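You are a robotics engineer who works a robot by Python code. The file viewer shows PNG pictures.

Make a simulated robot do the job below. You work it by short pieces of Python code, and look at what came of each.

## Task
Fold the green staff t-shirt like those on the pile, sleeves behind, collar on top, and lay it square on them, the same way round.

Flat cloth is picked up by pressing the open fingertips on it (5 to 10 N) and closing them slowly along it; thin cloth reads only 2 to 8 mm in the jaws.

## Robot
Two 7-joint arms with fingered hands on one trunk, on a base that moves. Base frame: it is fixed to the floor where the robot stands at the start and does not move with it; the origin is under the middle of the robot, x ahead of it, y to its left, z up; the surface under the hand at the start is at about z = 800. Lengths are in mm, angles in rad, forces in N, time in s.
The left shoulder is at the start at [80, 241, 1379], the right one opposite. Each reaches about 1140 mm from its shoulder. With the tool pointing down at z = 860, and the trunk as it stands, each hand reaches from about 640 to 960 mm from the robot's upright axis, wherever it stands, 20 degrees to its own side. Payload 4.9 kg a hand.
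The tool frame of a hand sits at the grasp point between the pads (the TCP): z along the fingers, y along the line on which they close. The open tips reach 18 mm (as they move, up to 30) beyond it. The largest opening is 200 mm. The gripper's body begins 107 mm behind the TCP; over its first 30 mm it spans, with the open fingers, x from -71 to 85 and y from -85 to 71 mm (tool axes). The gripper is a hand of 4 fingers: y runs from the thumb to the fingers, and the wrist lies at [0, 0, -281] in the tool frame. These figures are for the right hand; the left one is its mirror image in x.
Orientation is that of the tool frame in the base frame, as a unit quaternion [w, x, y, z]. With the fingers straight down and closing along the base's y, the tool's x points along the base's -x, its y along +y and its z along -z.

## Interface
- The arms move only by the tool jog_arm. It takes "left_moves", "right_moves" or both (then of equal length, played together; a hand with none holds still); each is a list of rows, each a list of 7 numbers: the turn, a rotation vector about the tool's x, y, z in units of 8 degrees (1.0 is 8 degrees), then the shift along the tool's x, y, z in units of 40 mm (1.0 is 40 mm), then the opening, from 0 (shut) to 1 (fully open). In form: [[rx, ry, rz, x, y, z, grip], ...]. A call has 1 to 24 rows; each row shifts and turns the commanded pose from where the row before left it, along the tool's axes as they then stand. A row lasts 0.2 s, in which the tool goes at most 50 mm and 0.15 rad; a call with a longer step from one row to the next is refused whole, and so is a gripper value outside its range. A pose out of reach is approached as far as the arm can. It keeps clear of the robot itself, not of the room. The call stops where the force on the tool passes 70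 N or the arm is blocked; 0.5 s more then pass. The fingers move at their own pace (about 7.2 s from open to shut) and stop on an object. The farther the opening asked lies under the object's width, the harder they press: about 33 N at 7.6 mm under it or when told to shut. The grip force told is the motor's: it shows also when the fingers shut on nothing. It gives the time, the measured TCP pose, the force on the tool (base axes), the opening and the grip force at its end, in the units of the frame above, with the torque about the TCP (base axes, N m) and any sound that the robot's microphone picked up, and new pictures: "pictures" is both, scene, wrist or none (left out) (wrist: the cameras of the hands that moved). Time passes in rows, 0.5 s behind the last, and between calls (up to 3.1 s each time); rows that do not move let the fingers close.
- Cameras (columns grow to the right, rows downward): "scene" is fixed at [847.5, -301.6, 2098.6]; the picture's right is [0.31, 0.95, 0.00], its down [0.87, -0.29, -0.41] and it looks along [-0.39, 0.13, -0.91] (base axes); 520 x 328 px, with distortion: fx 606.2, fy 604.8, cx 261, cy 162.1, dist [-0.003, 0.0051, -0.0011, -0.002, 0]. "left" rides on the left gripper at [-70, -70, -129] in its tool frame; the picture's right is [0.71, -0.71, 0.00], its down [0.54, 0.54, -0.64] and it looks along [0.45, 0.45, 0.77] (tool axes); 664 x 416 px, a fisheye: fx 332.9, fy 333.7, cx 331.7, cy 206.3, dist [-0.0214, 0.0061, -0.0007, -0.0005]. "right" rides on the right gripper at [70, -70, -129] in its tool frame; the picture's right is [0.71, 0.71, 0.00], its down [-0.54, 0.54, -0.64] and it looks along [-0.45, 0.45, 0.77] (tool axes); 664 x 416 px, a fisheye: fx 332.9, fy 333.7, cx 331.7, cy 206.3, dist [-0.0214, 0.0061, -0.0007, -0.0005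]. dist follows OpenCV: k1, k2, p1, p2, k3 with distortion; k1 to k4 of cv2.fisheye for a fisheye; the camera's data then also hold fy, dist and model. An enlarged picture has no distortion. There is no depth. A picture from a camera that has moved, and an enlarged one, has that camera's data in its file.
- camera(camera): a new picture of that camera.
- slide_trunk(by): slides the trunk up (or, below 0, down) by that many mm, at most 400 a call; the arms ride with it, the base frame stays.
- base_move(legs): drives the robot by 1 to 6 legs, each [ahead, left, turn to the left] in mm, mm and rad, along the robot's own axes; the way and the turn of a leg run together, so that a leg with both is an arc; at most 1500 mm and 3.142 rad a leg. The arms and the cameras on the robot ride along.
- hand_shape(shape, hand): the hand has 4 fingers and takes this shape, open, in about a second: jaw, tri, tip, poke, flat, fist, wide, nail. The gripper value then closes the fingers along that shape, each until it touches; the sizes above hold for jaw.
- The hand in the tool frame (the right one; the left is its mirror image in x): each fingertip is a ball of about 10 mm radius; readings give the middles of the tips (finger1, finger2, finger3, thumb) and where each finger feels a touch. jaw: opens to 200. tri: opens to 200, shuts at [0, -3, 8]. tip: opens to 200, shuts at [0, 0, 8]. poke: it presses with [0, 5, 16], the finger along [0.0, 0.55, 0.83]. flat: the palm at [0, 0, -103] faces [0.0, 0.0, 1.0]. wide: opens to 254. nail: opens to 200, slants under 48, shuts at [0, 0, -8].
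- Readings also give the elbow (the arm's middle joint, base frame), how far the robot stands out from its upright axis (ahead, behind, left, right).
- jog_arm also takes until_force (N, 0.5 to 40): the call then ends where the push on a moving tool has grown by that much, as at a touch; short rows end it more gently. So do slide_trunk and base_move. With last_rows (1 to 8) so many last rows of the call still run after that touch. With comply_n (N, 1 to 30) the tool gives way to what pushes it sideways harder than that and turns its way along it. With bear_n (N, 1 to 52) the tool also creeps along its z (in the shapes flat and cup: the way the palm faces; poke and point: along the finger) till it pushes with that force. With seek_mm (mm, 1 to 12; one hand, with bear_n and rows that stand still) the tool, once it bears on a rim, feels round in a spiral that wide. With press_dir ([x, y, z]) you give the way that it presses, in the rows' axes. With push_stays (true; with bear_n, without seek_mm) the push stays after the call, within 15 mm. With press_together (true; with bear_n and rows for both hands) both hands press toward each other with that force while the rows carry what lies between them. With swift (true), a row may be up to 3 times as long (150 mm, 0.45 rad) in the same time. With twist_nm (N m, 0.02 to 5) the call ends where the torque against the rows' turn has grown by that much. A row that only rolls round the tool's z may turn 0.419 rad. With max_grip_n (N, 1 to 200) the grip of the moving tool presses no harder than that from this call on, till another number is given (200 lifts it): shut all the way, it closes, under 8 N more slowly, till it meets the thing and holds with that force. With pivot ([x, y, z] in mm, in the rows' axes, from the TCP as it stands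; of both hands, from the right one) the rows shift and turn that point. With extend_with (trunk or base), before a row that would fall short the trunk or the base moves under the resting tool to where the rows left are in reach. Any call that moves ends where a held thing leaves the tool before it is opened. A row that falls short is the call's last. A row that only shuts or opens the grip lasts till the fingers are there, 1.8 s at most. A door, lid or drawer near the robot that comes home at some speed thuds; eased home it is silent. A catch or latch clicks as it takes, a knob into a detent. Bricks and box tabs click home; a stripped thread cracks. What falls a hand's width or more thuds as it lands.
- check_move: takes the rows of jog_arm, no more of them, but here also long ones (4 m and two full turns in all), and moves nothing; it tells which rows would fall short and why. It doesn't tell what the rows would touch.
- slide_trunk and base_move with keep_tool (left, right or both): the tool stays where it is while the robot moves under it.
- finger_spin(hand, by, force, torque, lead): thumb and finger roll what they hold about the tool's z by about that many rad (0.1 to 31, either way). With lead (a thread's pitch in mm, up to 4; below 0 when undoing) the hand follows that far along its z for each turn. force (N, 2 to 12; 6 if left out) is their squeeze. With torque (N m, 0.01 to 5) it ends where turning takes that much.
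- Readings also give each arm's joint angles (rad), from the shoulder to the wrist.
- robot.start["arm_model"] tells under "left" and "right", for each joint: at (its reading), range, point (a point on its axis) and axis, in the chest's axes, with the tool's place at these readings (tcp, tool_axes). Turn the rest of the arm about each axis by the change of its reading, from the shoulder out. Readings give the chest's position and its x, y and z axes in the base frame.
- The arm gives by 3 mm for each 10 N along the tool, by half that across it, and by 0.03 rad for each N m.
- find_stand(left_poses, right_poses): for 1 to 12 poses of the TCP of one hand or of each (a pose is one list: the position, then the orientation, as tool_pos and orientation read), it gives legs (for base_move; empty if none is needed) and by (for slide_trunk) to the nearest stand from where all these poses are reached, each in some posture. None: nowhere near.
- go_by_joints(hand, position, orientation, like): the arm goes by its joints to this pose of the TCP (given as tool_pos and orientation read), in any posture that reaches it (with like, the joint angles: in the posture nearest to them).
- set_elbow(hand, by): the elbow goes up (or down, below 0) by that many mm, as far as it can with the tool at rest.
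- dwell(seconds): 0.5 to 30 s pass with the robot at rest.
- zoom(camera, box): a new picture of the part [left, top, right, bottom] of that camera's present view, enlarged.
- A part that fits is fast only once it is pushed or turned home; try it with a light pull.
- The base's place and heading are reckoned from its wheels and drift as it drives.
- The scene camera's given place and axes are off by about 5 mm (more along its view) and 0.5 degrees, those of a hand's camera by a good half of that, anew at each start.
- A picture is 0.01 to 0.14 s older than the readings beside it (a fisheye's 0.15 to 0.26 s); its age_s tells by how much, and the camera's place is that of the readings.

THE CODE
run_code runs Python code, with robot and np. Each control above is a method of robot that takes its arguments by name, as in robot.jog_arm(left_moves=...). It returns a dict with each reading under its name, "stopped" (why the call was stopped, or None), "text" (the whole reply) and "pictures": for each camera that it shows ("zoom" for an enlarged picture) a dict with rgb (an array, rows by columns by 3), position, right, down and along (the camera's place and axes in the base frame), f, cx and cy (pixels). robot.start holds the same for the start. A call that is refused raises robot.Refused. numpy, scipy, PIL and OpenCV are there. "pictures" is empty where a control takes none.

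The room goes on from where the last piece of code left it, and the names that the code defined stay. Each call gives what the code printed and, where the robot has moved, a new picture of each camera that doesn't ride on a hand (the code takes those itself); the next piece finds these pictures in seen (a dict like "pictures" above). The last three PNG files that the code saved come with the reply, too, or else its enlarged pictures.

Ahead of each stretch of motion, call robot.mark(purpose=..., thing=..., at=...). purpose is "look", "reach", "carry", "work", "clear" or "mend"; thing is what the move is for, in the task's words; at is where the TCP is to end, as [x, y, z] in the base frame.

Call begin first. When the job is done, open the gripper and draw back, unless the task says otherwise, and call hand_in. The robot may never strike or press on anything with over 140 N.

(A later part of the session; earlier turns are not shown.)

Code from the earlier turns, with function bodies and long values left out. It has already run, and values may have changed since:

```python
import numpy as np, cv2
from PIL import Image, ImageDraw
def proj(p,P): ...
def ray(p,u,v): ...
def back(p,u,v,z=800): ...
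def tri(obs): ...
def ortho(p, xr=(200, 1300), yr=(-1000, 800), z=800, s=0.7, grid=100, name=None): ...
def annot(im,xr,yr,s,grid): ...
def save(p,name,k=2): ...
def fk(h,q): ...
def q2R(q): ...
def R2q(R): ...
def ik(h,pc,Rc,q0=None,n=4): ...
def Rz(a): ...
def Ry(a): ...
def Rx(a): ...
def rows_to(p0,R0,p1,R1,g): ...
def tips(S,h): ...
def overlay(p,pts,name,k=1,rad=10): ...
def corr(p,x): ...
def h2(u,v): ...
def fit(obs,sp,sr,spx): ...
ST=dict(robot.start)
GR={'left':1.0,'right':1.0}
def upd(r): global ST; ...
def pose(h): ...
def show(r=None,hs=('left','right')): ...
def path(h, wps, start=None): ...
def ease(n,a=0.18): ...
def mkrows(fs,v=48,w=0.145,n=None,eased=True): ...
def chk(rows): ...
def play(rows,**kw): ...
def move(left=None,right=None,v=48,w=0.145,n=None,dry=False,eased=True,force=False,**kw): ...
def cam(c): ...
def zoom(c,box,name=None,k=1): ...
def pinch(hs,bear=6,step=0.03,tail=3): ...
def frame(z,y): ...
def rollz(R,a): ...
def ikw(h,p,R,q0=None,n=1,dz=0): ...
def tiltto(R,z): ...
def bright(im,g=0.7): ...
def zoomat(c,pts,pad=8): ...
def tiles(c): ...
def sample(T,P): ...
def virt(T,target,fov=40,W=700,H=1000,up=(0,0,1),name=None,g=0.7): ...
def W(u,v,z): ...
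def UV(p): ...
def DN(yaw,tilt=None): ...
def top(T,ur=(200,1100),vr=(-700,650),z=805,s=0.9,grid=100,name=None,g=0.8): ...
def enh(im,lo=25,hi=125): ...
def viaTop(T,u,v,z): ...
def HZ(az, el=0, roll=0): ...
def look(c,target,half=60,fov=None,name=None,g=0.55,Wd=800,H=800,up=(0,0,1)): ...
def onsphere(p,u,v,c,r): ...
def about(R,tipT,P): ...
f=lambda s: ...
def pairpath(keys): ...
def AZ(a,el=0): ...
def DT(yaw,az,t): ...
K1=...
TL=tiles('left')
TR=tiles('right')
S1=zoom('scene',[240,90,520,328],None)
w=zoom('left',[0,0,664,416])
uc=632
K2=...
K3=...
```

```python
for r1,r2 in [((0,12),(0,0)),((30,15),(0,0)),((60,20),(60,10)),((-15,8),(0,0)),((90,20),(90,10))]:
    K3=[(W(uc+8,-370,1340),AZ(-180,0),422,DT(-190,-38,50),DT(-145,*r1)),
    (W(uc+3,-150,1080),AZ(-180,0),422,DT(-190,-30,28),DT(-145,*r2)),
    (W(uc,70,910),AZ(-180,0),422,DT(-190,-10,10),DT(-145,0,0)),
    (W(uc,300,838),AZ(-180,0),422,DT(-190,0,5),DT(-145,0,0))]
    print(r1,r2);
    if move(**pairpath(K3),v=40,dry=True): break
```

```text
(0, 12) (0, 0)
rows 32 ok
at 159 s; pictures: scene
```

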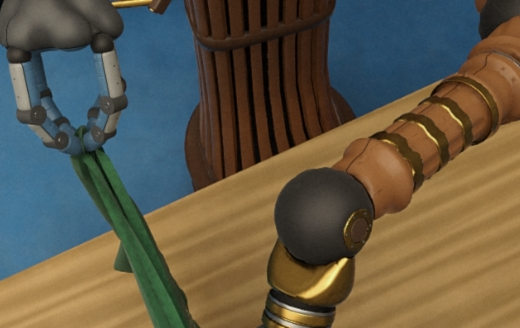

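```python
move(**pairpath(K3),v=40);show()
TL=tiles('left');TR=tiles('right');TS=tiles('scene')
top(TL,vr=(-600,500),s=1.1,name='t1.png');top(TR,vr=(-600,500),s=1.1,name='t2.png');top(TS,vr=(-600,500),s=1.1,name='t3.png');
```

```text
t 167.2 stopped None base [2.5, 0.2, -0.005] chest z 1378.8
left [794.8 419.5 835.8] z [ 0.1   0.01 -1.  ] y [-0.03 -1.   -0.01] F [-1.9, -1.7, -1.0] open 21.1 gf 32.4 q [ 0.86  1.33 -1.84  1.23  1.36 -1.15 -1.14]
right [374.4 357.3 834.3] z [ 0.   -0.01 -1.  ] y [ 0.68 -0.73  0.  ] F [1.7, -1.8, -0.3] open 28.9 gf 33.0 q [-0.41  1.24 -1.76  1.4   1.26 -1.34  2.69]
at 167 s; pictures: scene, t1.png, t2.png, t3.png
```

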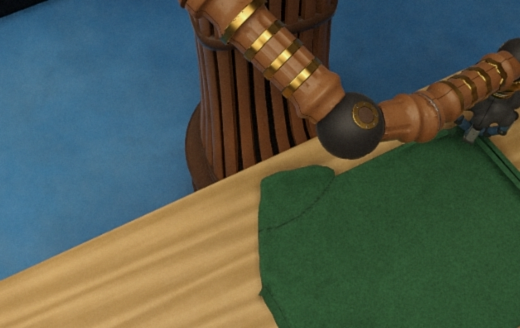

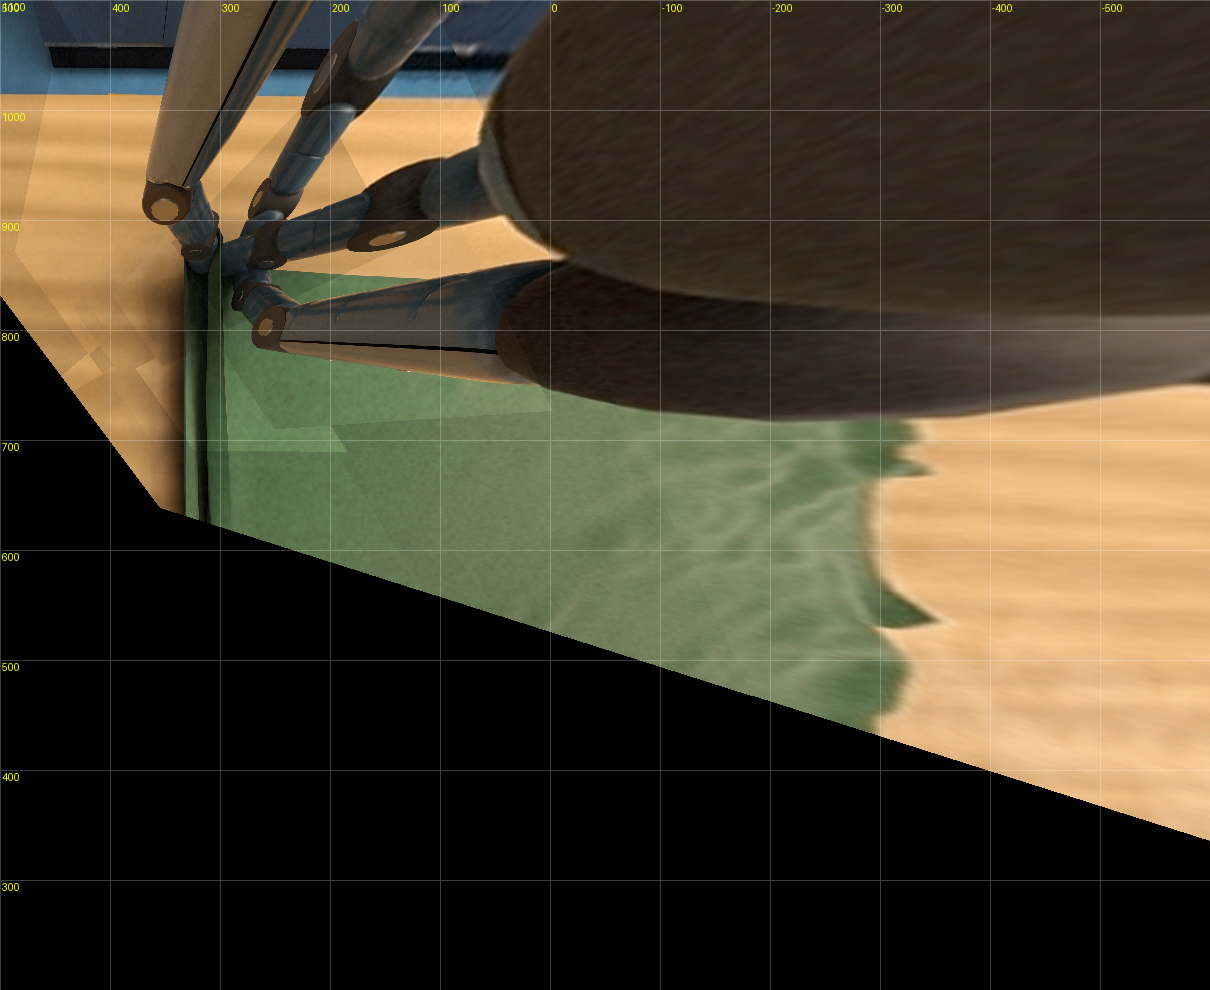

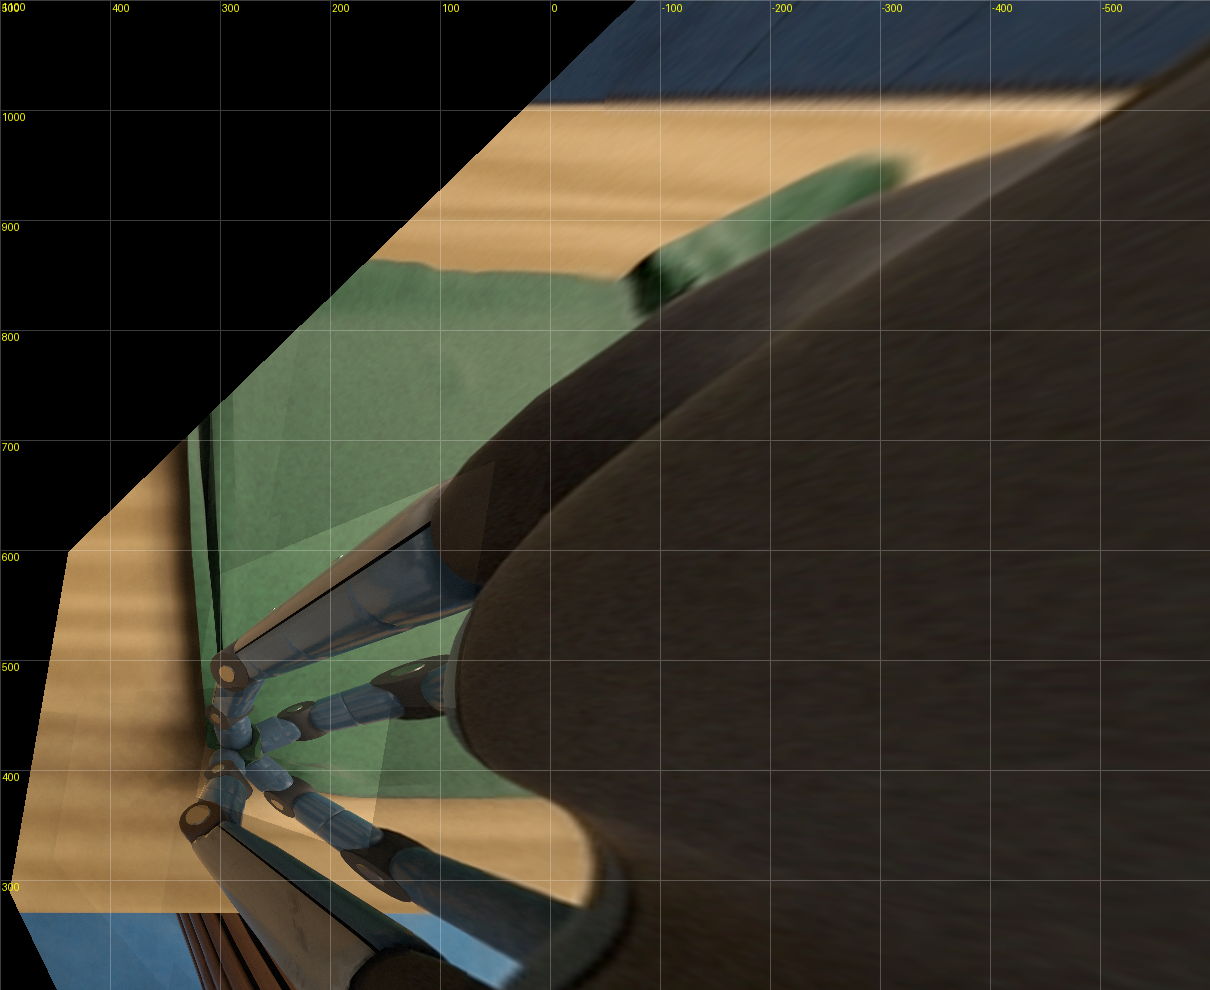

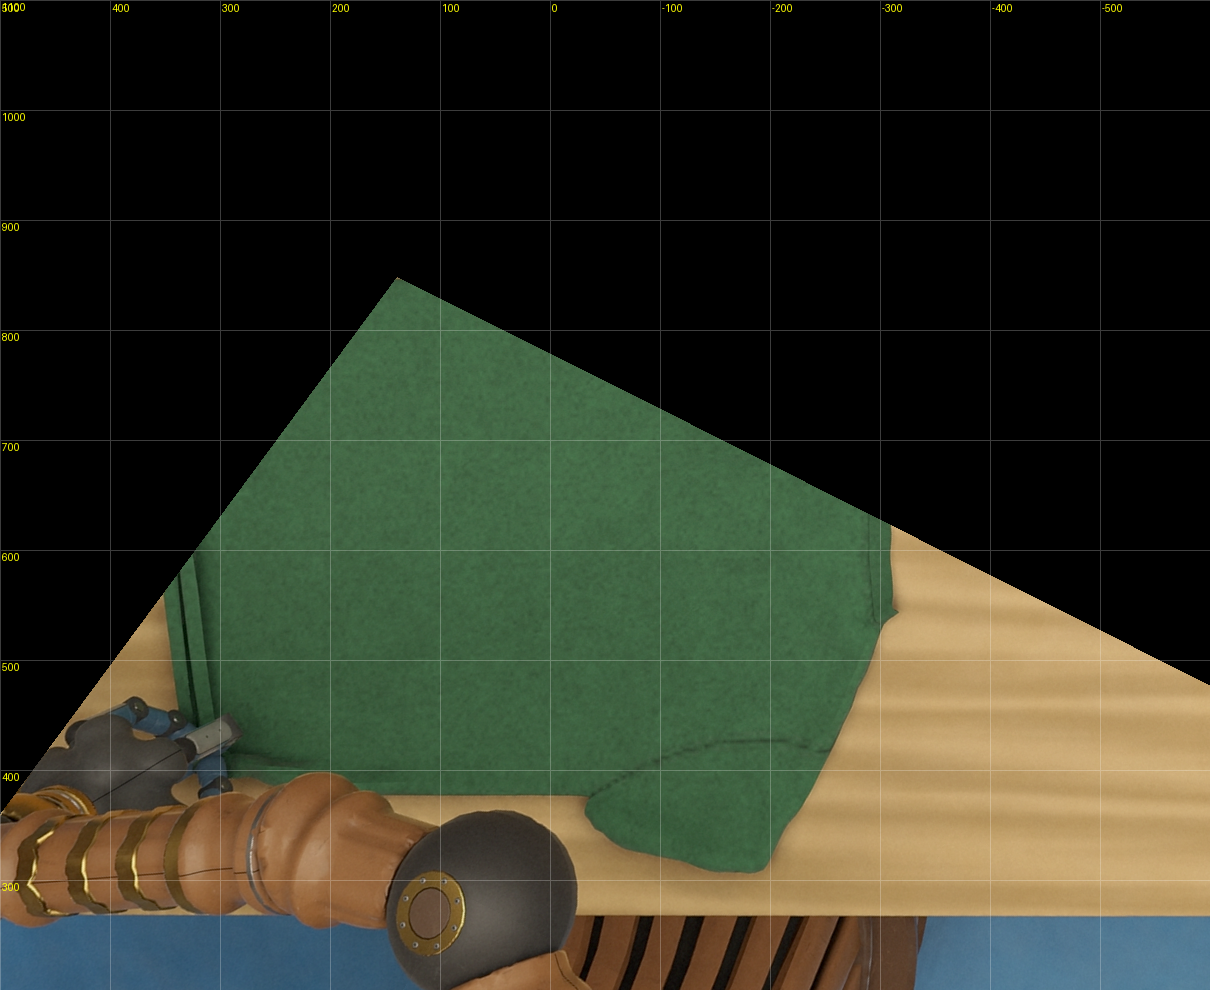

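```python
S1=zoom('scene',[245,150,355,250]);save(bright(S1['rgb'],0.6),'z1.png',2)
virt(TR,W(560,300,815),fov=70,W=1000,H=800,up=(0,0,1),name='v1.png',g=0.55)
virt(TL,W(780,300,815),fov=70,W=1000,H=800,up=(0,0,1),name='v2.png',g=0.55);
```

```text
at 167 s; pictures: z1.png, v1.png, v2.png
```

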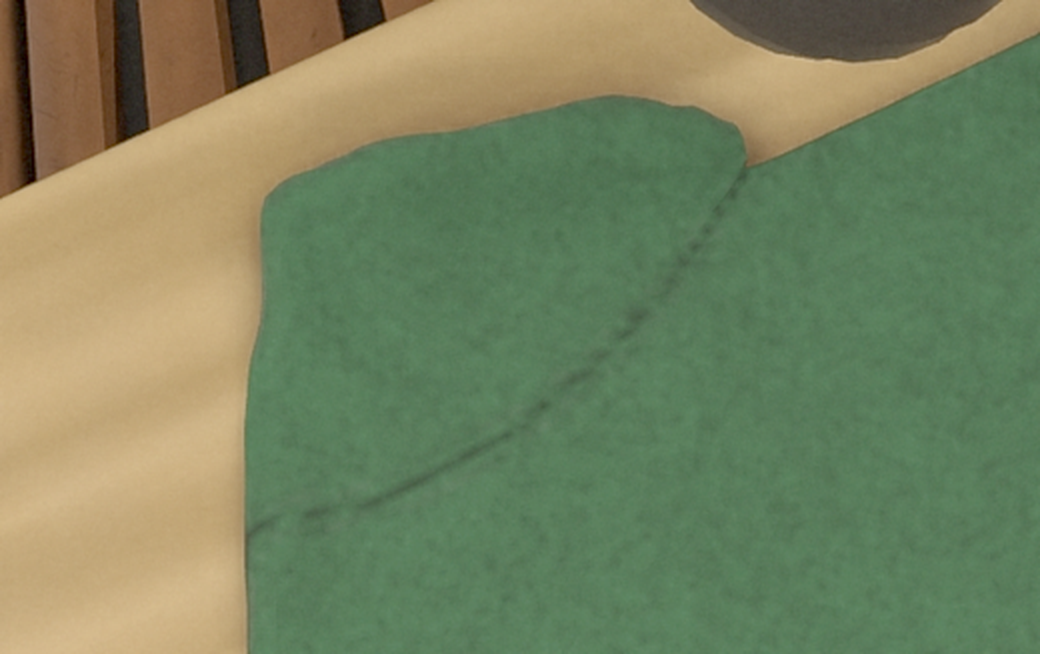

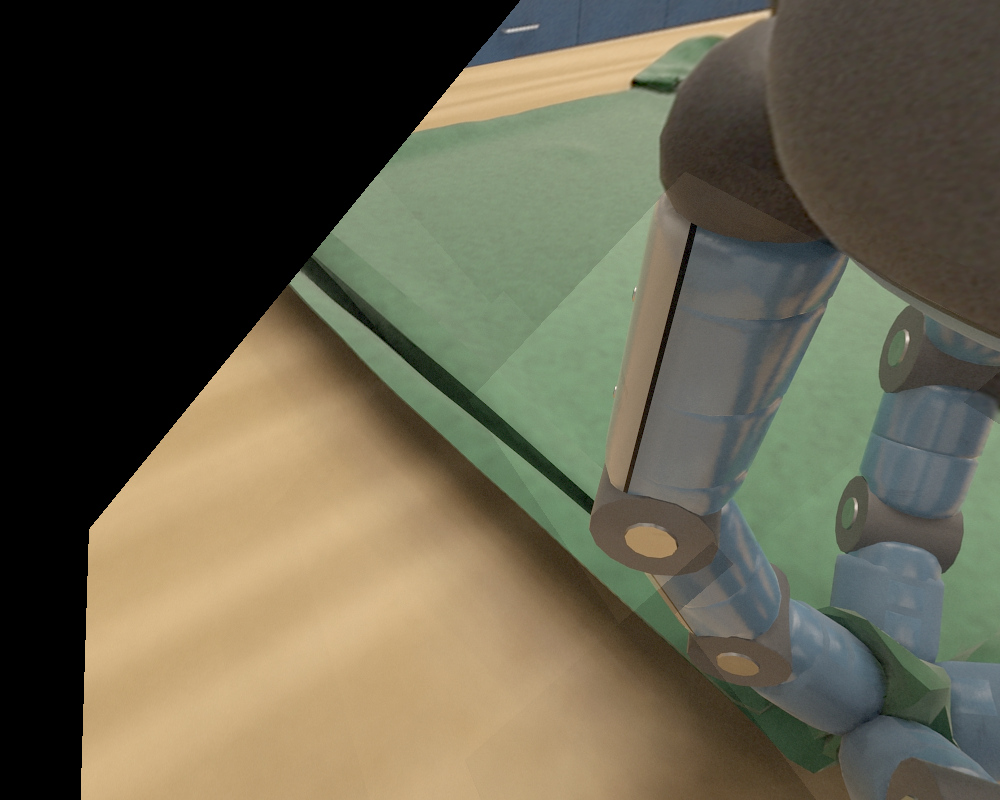

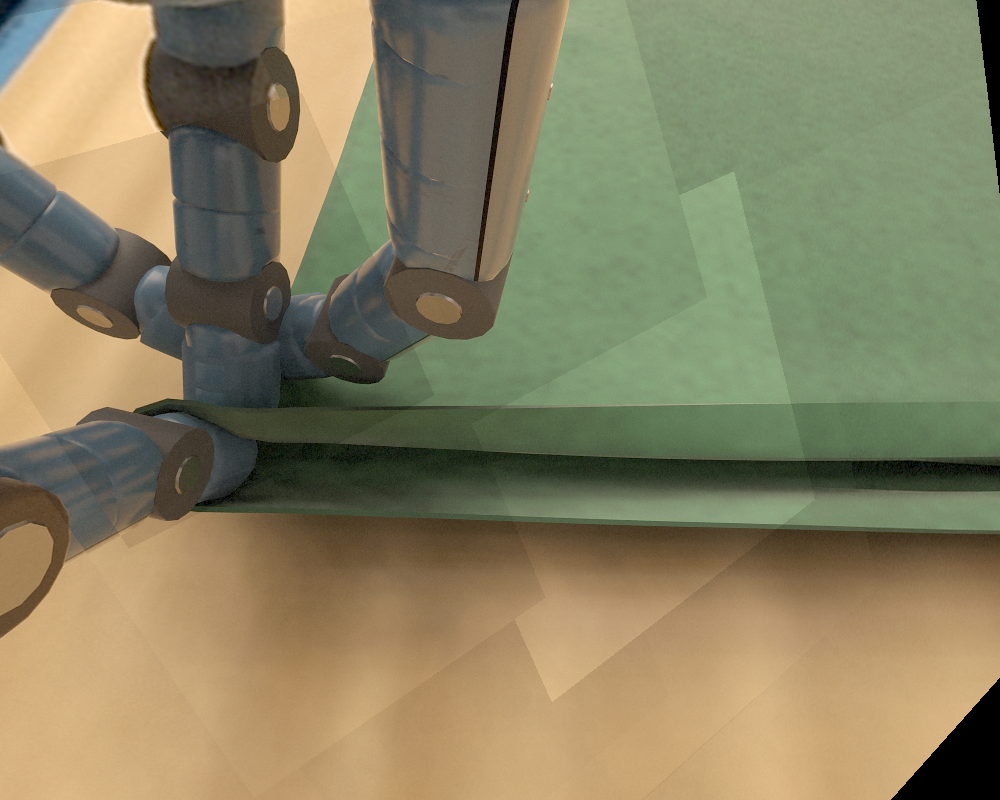

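```python
pl,Rl=pose('left');pr,Rr=pose('right')
robot.mark(purpose='clear',thing='green staff t-shirt (near hem corner)',at=[float(x) for x in W(415,305,900).round()])
move(left=[(W(846,303,826),DN(-190),0)],right=[(W(424,303,824),Rr,0)],v=10)
play({'right':[[0,0,0,0,0,0,0.3]]})
robot.mark(purpose='reach',thing='green staff t-shirt (far sleeve)',at=[float(x) for x in W(880,-190,822).round()])
RV=DT(-45,0,12)
move(right=[(W(415,305,900),Rr,0.3),(W(520,60,1080),DN(-100),0.3),(W(760,-150,1130),RV,0.3)],v=45);show()
TR=tiles('right');TS=tiles('scene')
top(TR,vr=(-500,500),s=1.2,name='t2.png');top(TS,vr=(-500,500),s=1.2,name='t3.png');
```

```text
t 175.1 stopped None base [2.5, 0.2, -0.005] chest z 1379.5
left [793.8 421.5 826. ] z [-0.01  0.   -1.  ] y [-0.03 -1.   -0.  ] F [-1.7, 0.2, -1.1] open 21.1 gf 33.3 q [ 0.78  1.31 -1.82  1.09  1.44 -1.24 -1.24]
right [ 772.3  -38.1 1131.7] z [ 0.21  0.03 -0.98] y [0.58 0.8  0.15] F [-1.3, -1.6, 0.9] open 59.6 gf 0.1 q [ 0.47  1.64 -1.57  1.61  1.45 -1.45  0.22]
at 175 s; pictures: scene, t2.png, t3.png
```

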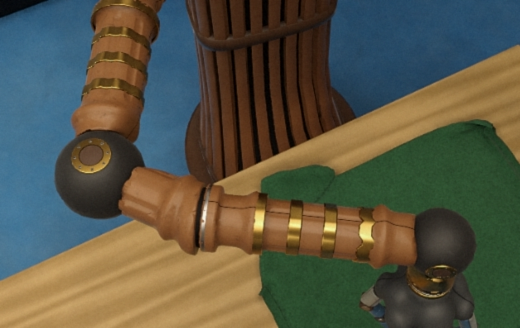

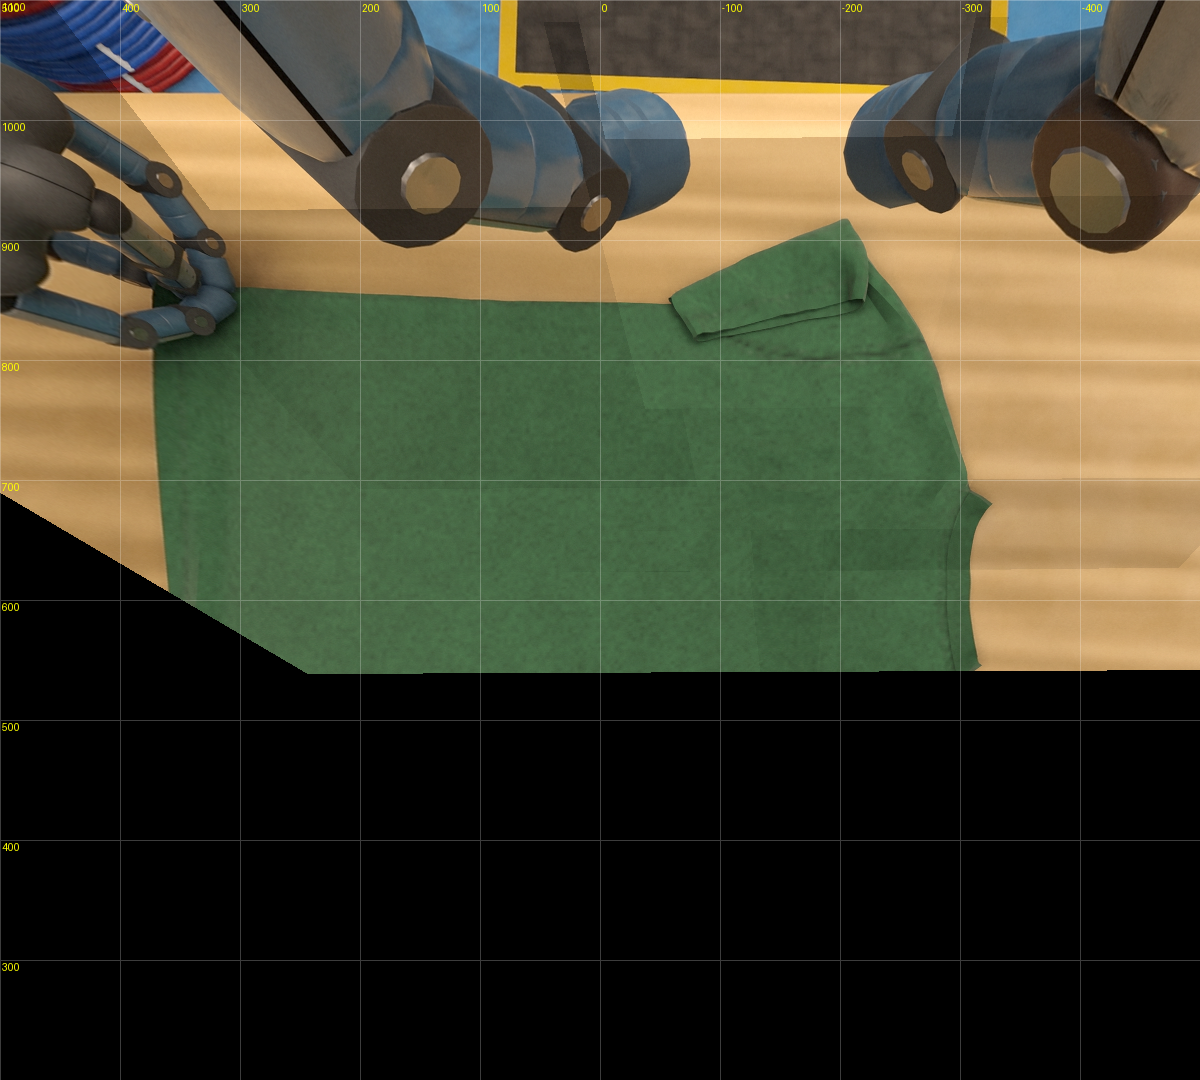

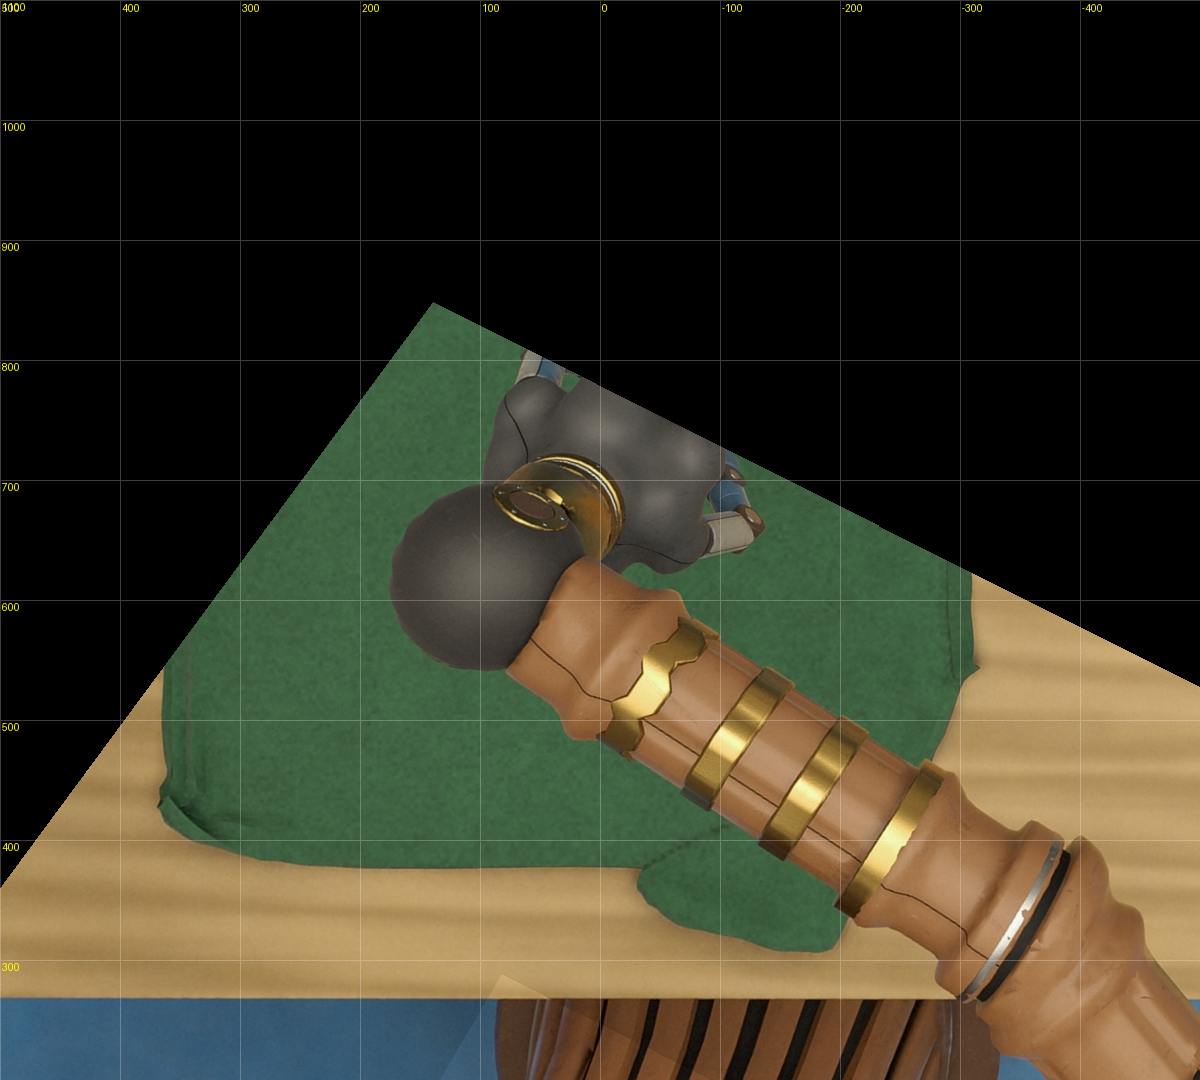

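```python
for t in (0,3,6):
    Rg=DT(-45,0,t);print(t,end=' ')
    if move(right=[(W(864,-215,880),Rg,0.24),(W(864,-215,815),Rg,0.24)],dry=True): break
def touch(hs,depth=28,F=6):
    kw={}
    for h in hs:
        p,R=pose(h);kw[h]=[(p-[0,0,depth],R,GR[h])]
    r=move(**kw,v=4,eased=False,until_force=F,force=True);return r
def pinch(hs,bear=7,step=0.03,tail=2,shift=None):
    g0=max(GR[h] for h in hs);n=int(np.ceil(g0/step));rows={}
    for h in hs:
        d=np.zeros(3) if not shift or h not in shift else pose(h)[1].T@np.array(shift[h],float)/40/n
        rows[h]=[[0,0,0,float(d[0]),float(d[1]),float(d[2]),float(max(0,GR[h]*(1-(i+1)/n)))] for i in range(n)]+[[0,0,0,0,0,0,0.]]*tail
    return play(rows,bear_n=bear) if bear else play(rows)
```

```text
0 rows 9 right hand would fall short: row 9 (row 9: the arm is stretched; short by 5.0 mm and 0.0 rad; the last pose is in reach with the trunk moved by -50.0 mm; with extend_with the robot looks for a place from which the rows are in reach)
3 rows 9 ok
at 175 s; pictures: scene
```

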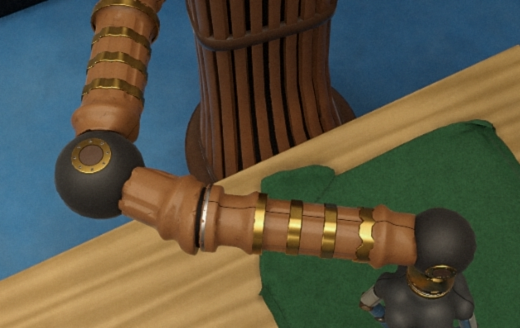

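```python
Rg=DT(-45,0,6)
robot.mark(purpose='reach',thing='green staff t-shirt (far sleeve)',at=[float(x) for x in W(864,-214,822).round()])
move(right=[(W(860,-212,900),Rg,0.25),(W(864,-214,840),Rg,0.25)],v=40)
touch(['right']);show(hs=['right']);a1=cam('right')
pinch(['right'],shift={'right':W(-9,0,0)});show(hs=['right']);print(ST['right_fingertips'],UV(pose('right')[0]))
a2=cam('right');Image.fromarray(bright(np.vstack([a1['rgb'],a2['rgb']]))).resize((996,1248)).save('r.png')
```

```text
STOPPED stopped in row 7 (right hand): the force on the tool changed by as much as was asked; the commanded pose now lies on the row's line, as far along as the tool got
t 180.1 stopped stopped in row 7 (right hand): the force on the tool changed by as much as was asked; the commanded pose now lies on the row's line, as far along as the tool got base [2.5, 0.2, -0.005] chest z 1379.6
right [887.3 -86.9 825.1] z [ 0.11  0.02 -0.99] y [0.59 0.8  0.08] F [-0.8, -0.3, 1.1] open 50.7 gf 0.1 q [ 0.19  1.26 -1.69  0.75  1.39 -1.16 -0.32]
t 184.1 stopped None base [2.5, 0.2, -0.005] chest z 1379.7
right [880.6 -87.2 815.9] z [ 0.11  0.02 -0.99] y [0.59 0.8  0.08] F [2.1, -1.3, 7.1] open 30.7 gf 33.1 q [ 0.21  1.24 -1.69  0.78  1.36 -1.15 -0.3 ]
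[[11.8, 0.0, 0.3], [-1.4, 14.0, 2.8], [-12.1, -1.4, 1.4], [-0.2, -13.3, 1.7]] [ 858.8 -213.4  815.9]
at 184 s; pictures: scene, r.png
```

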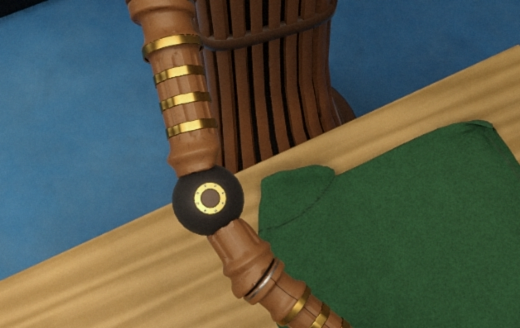

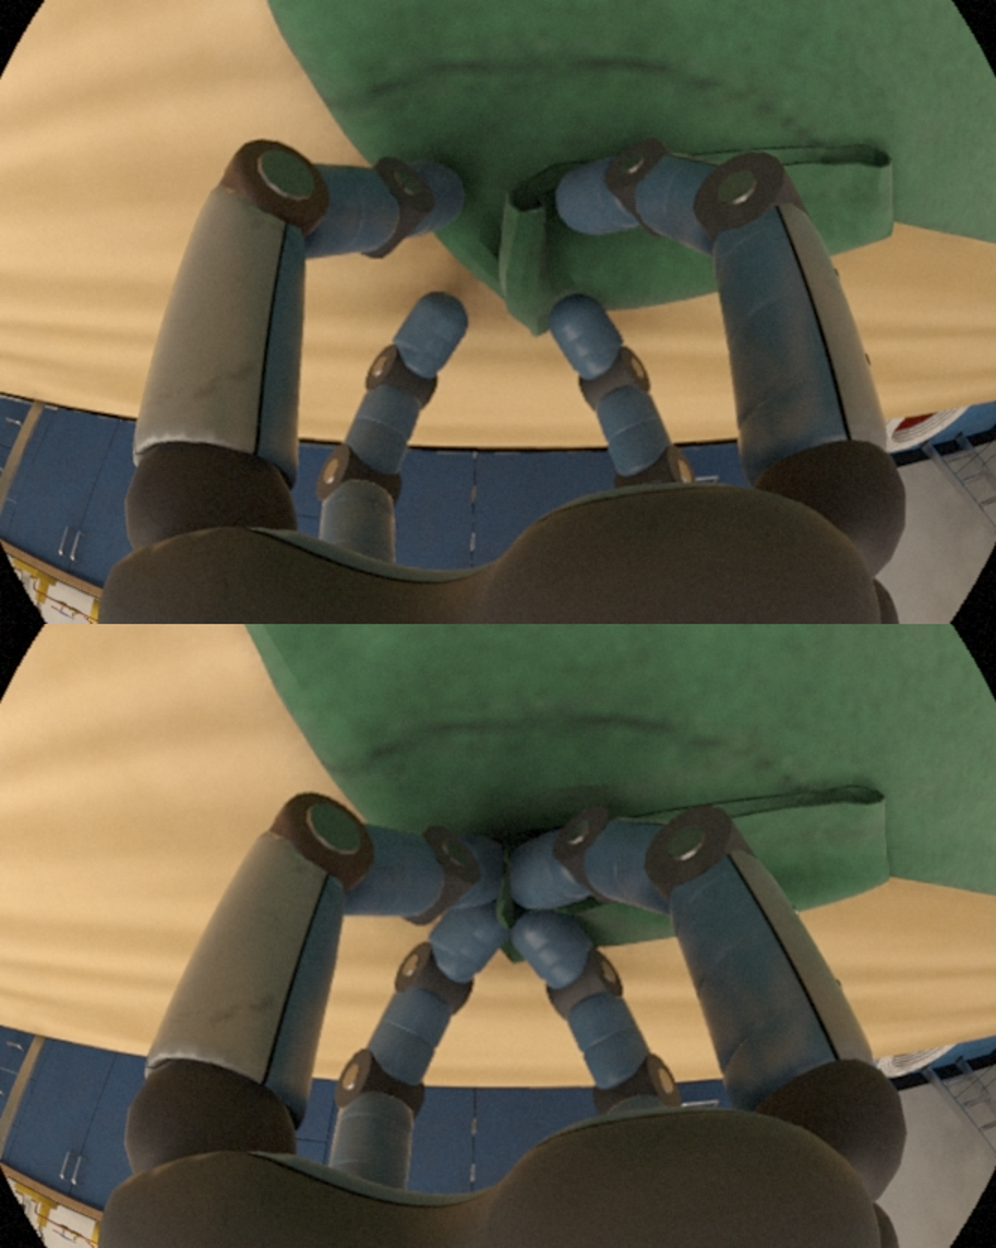

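```python
b1=cam('left')
robot.mark(purpose='work',thing='green staff t-shirt (fold the far side and sleeve onto the back)',at=[float(x) for x in W(641,-215,830).round()])
move(left=[(W(825,310,868),DT(-190,0,5),0),(W(752,314,897),DT(-190,0,14),0)],right=[(W(838,-216,870),Rg,0),(W(750,-218,905),DT(-45,0,14),0)],v=22);show()
TR=tiles('right');TL=tiles('left')
virt(TR,W(760,-150,830),fov=95,W=1100,H=800,name='v1.png',g=0.6)
virt(TL,W(740,200,820),fov=95,W=1100,H=800,name='v2.png',g=0.6)
save(bright(b1['rgb']),'l.png',1.5)
```

```text
t 189.9 stopped None base [2.5, 0.2, -0.005] chest z 1380.2
left [698.7 418.7 897. ] z [ 0.24  0.04 -0.97] y [-0.03 -1.   -0.04] F [-0.1, -0.2, -1.2] open 21.1 gf 33.1 q [ 1.15  1.41 -1.89  1.78  1.14 -1.13 -0.85]
right [ 772.2 -107.7  901.3] z [ 0.24  0.03 -0.97] y [0.58 0.79 0.17] F [0.3, -2.4, 0.3] open 30.3 gf 33.2 q [ 0.58  1.35 -1.79  1.58  1.13 -1.22  0.18]
at 191 s; pictures: scene, v1.png, v2.png, l.png
```

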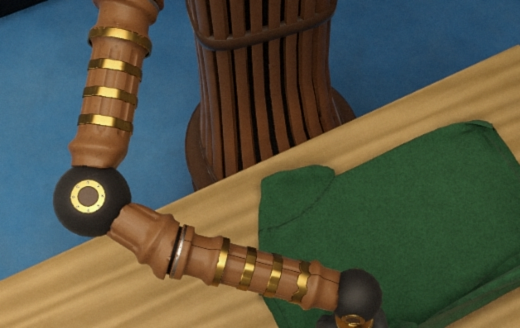

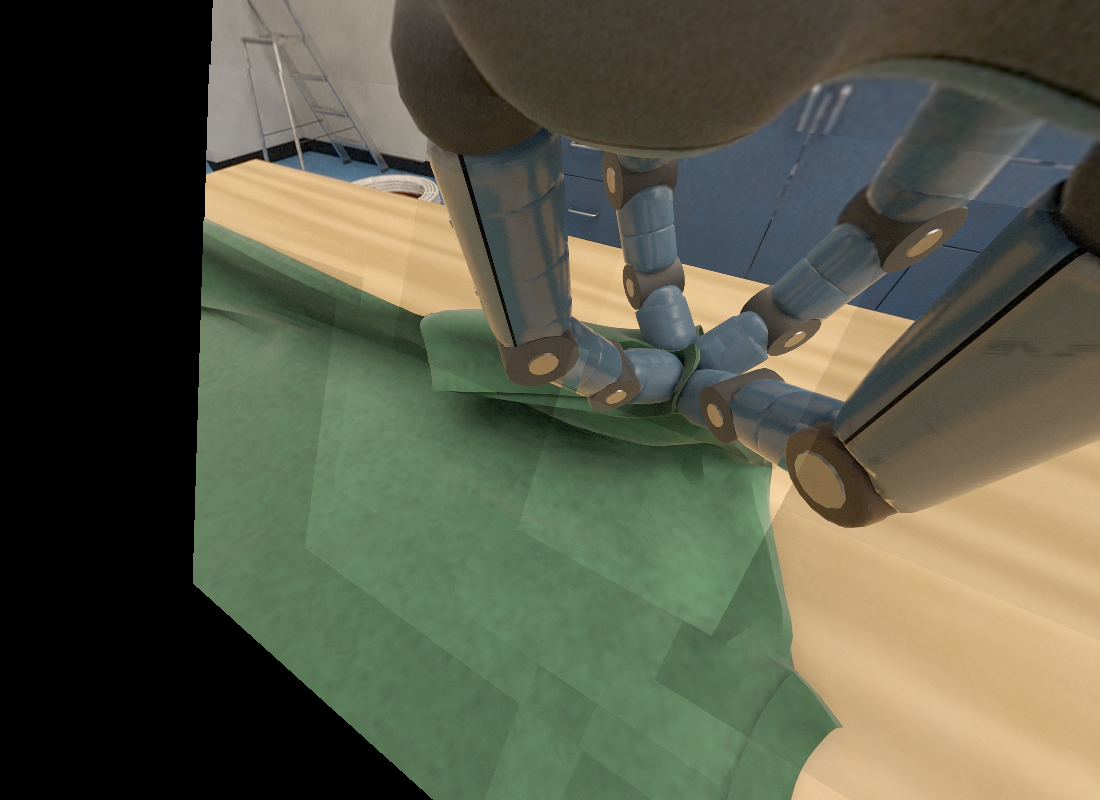

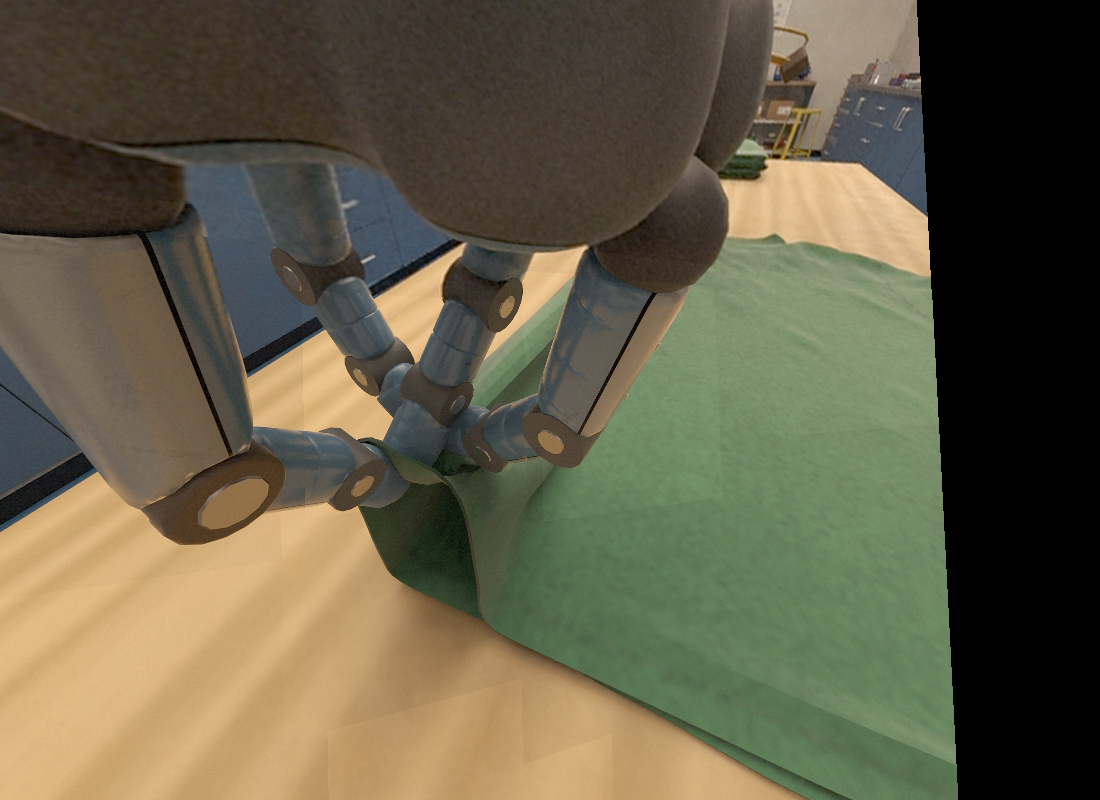

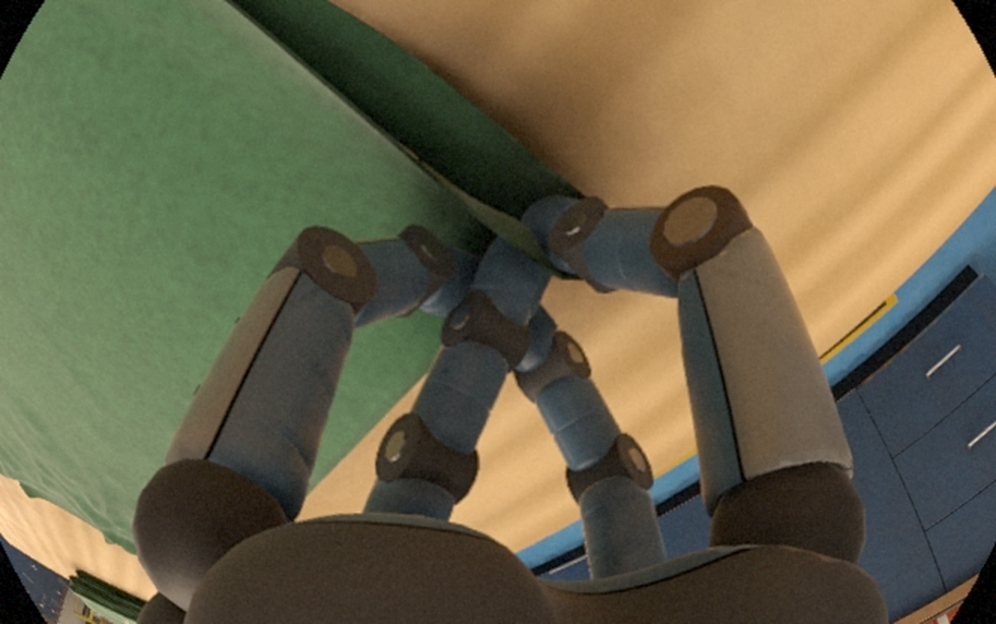

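```python
move(left=[(W(700,318,885),DT(-190,0,18),0),(W(655,320,850),DT(-190,0,22),0)],right=[(W(680,-212,905),DT(-45,0,14),0),(W(605,-205,865),DT(-45,0,14),0)],v=22);show()
TR=tiles('right');TL=tiles('left');TS=tiles('scene')
top(TR,ur=(450,950),vr=(-400,200),z=812,s=1.8,grid=50,name='t1.png');top(TL,ur=(450,950),vr=(-100,500),z=812,s=1.8,grid=50,name='t2.png');top(TS,ur=(250,900),vr=(-400,450),z=812,s=1.3,grid=50,name='t3.png');
```

```text
t 193.7 stopped None base [2.5, 0.2, -0.005] chest z 1379.3
left [601.6 411.2 850.4] z [ 0.37  0.05 -0.93] y [-0.02 -1.   -0.06] F [-0.6, -0.4, -1.2] open 21.1 gf 32.7 q [ 1.37  1.33 -2.06  2.06  0.74 -1.08 -0.64]
right [ 628.9 -116.1  864.9] z [ 0.23  0.03 -0.97] y [0.58 0.8  0.17] F [-1.4, -1.3, -0.3] open 30.3 gf 32.8 q [ 0.75  1.3  -1.94  1.96  0.94 -1.26  0.44]
at 197 s; pictures: scene, t1.png, t2.png, t3.png
```

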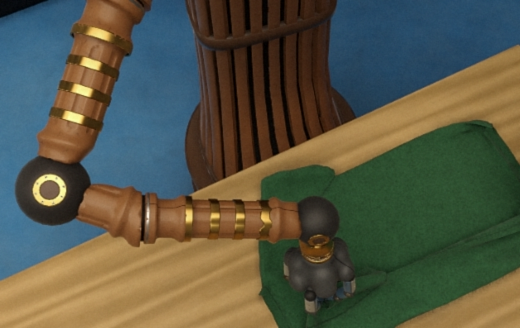

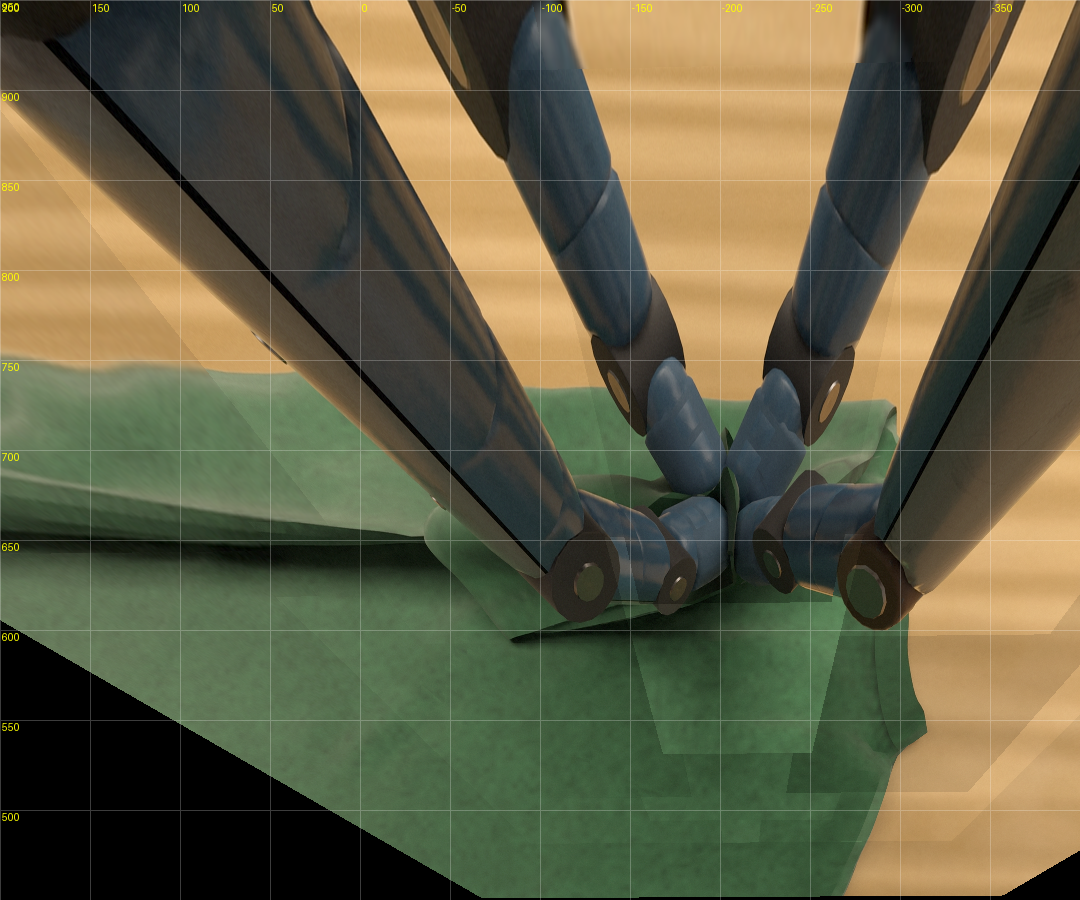

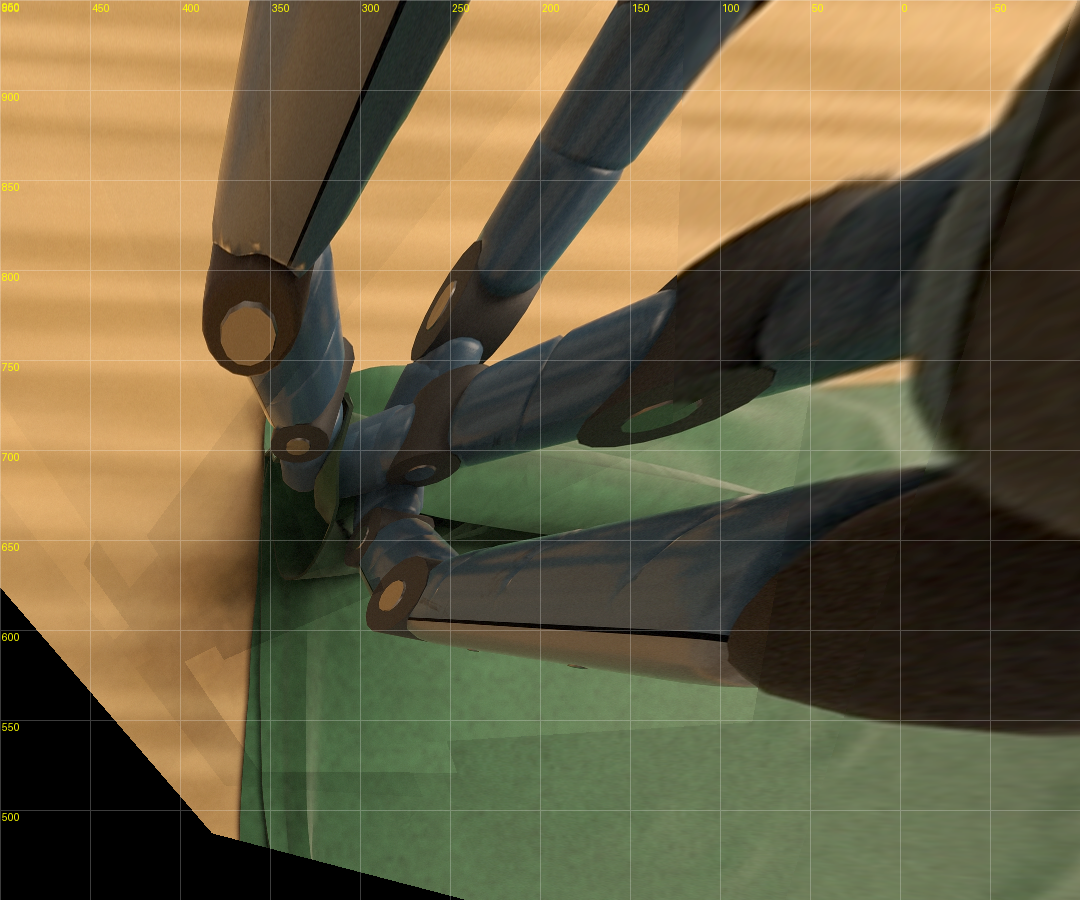

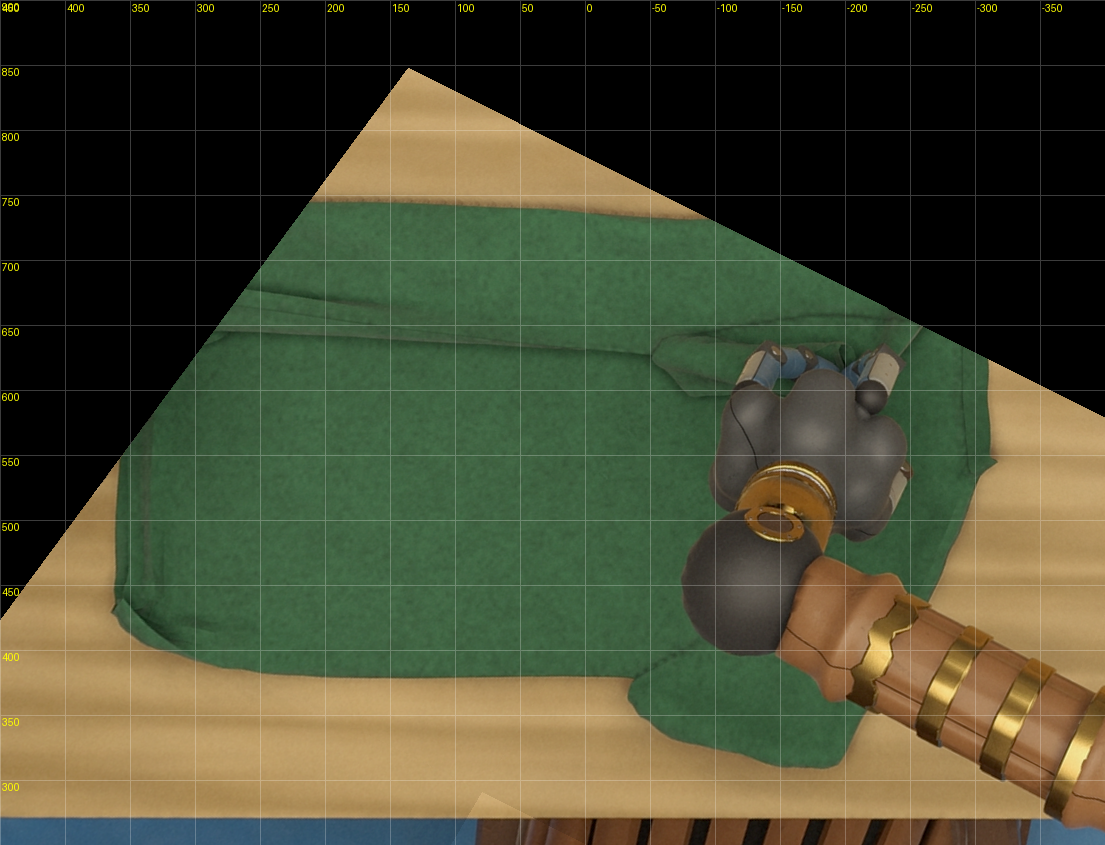

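```python
move(left=[(W(680,322,866),DT(-190,0,22),0),(W(663,322,834),DT(-190,0,22),0)],right=[(W(675,-208,886),DT(-45,0,14),0),(W(648,-208,838),DT(-45,0,14),0)],v=14);show()
TR=tiles('right');TL=tiles('left');TS=tiles('scene')
top(TR,ur=(450,950),vr=(-400,200),z=812,s=1.8,grid=50,name='t1.png');top(TL,ur=(450,950),vr=(-100,500),z=812,s=1.8,grid=50,name='t2.png');top(TS,ur=(250,900),vr=(-400,450),z=812,s=1.3,grid=50,name='t3.png');
```

```text
t 201.0 stopped None base [2.5, 0.2, -0.005] chest z 1379.1
left [609.6 414.7 834.3] z [ 0.37  0.05 -0.93] y [-0.02 -1.   -0.06] F [-0.7, -0.5, -0.9] open 21.1 gf 33.2 q [ 1.36  1.3  -2.07  2.01  0.74 -1.05 -0.66]
right [ 671.  -112.2  838.7] z [ 0.25  0.03 -0.97] y [0.57 0.8  0.18] F [-2.1, -1.8, 0.5] open 30.3 gf 33.3 q [ 0.7   1.27 -1.93  1.82  0.93 -1.2   0.37]
at 201 s; pictures: scene, t1.png, t2.png, t3.png
```

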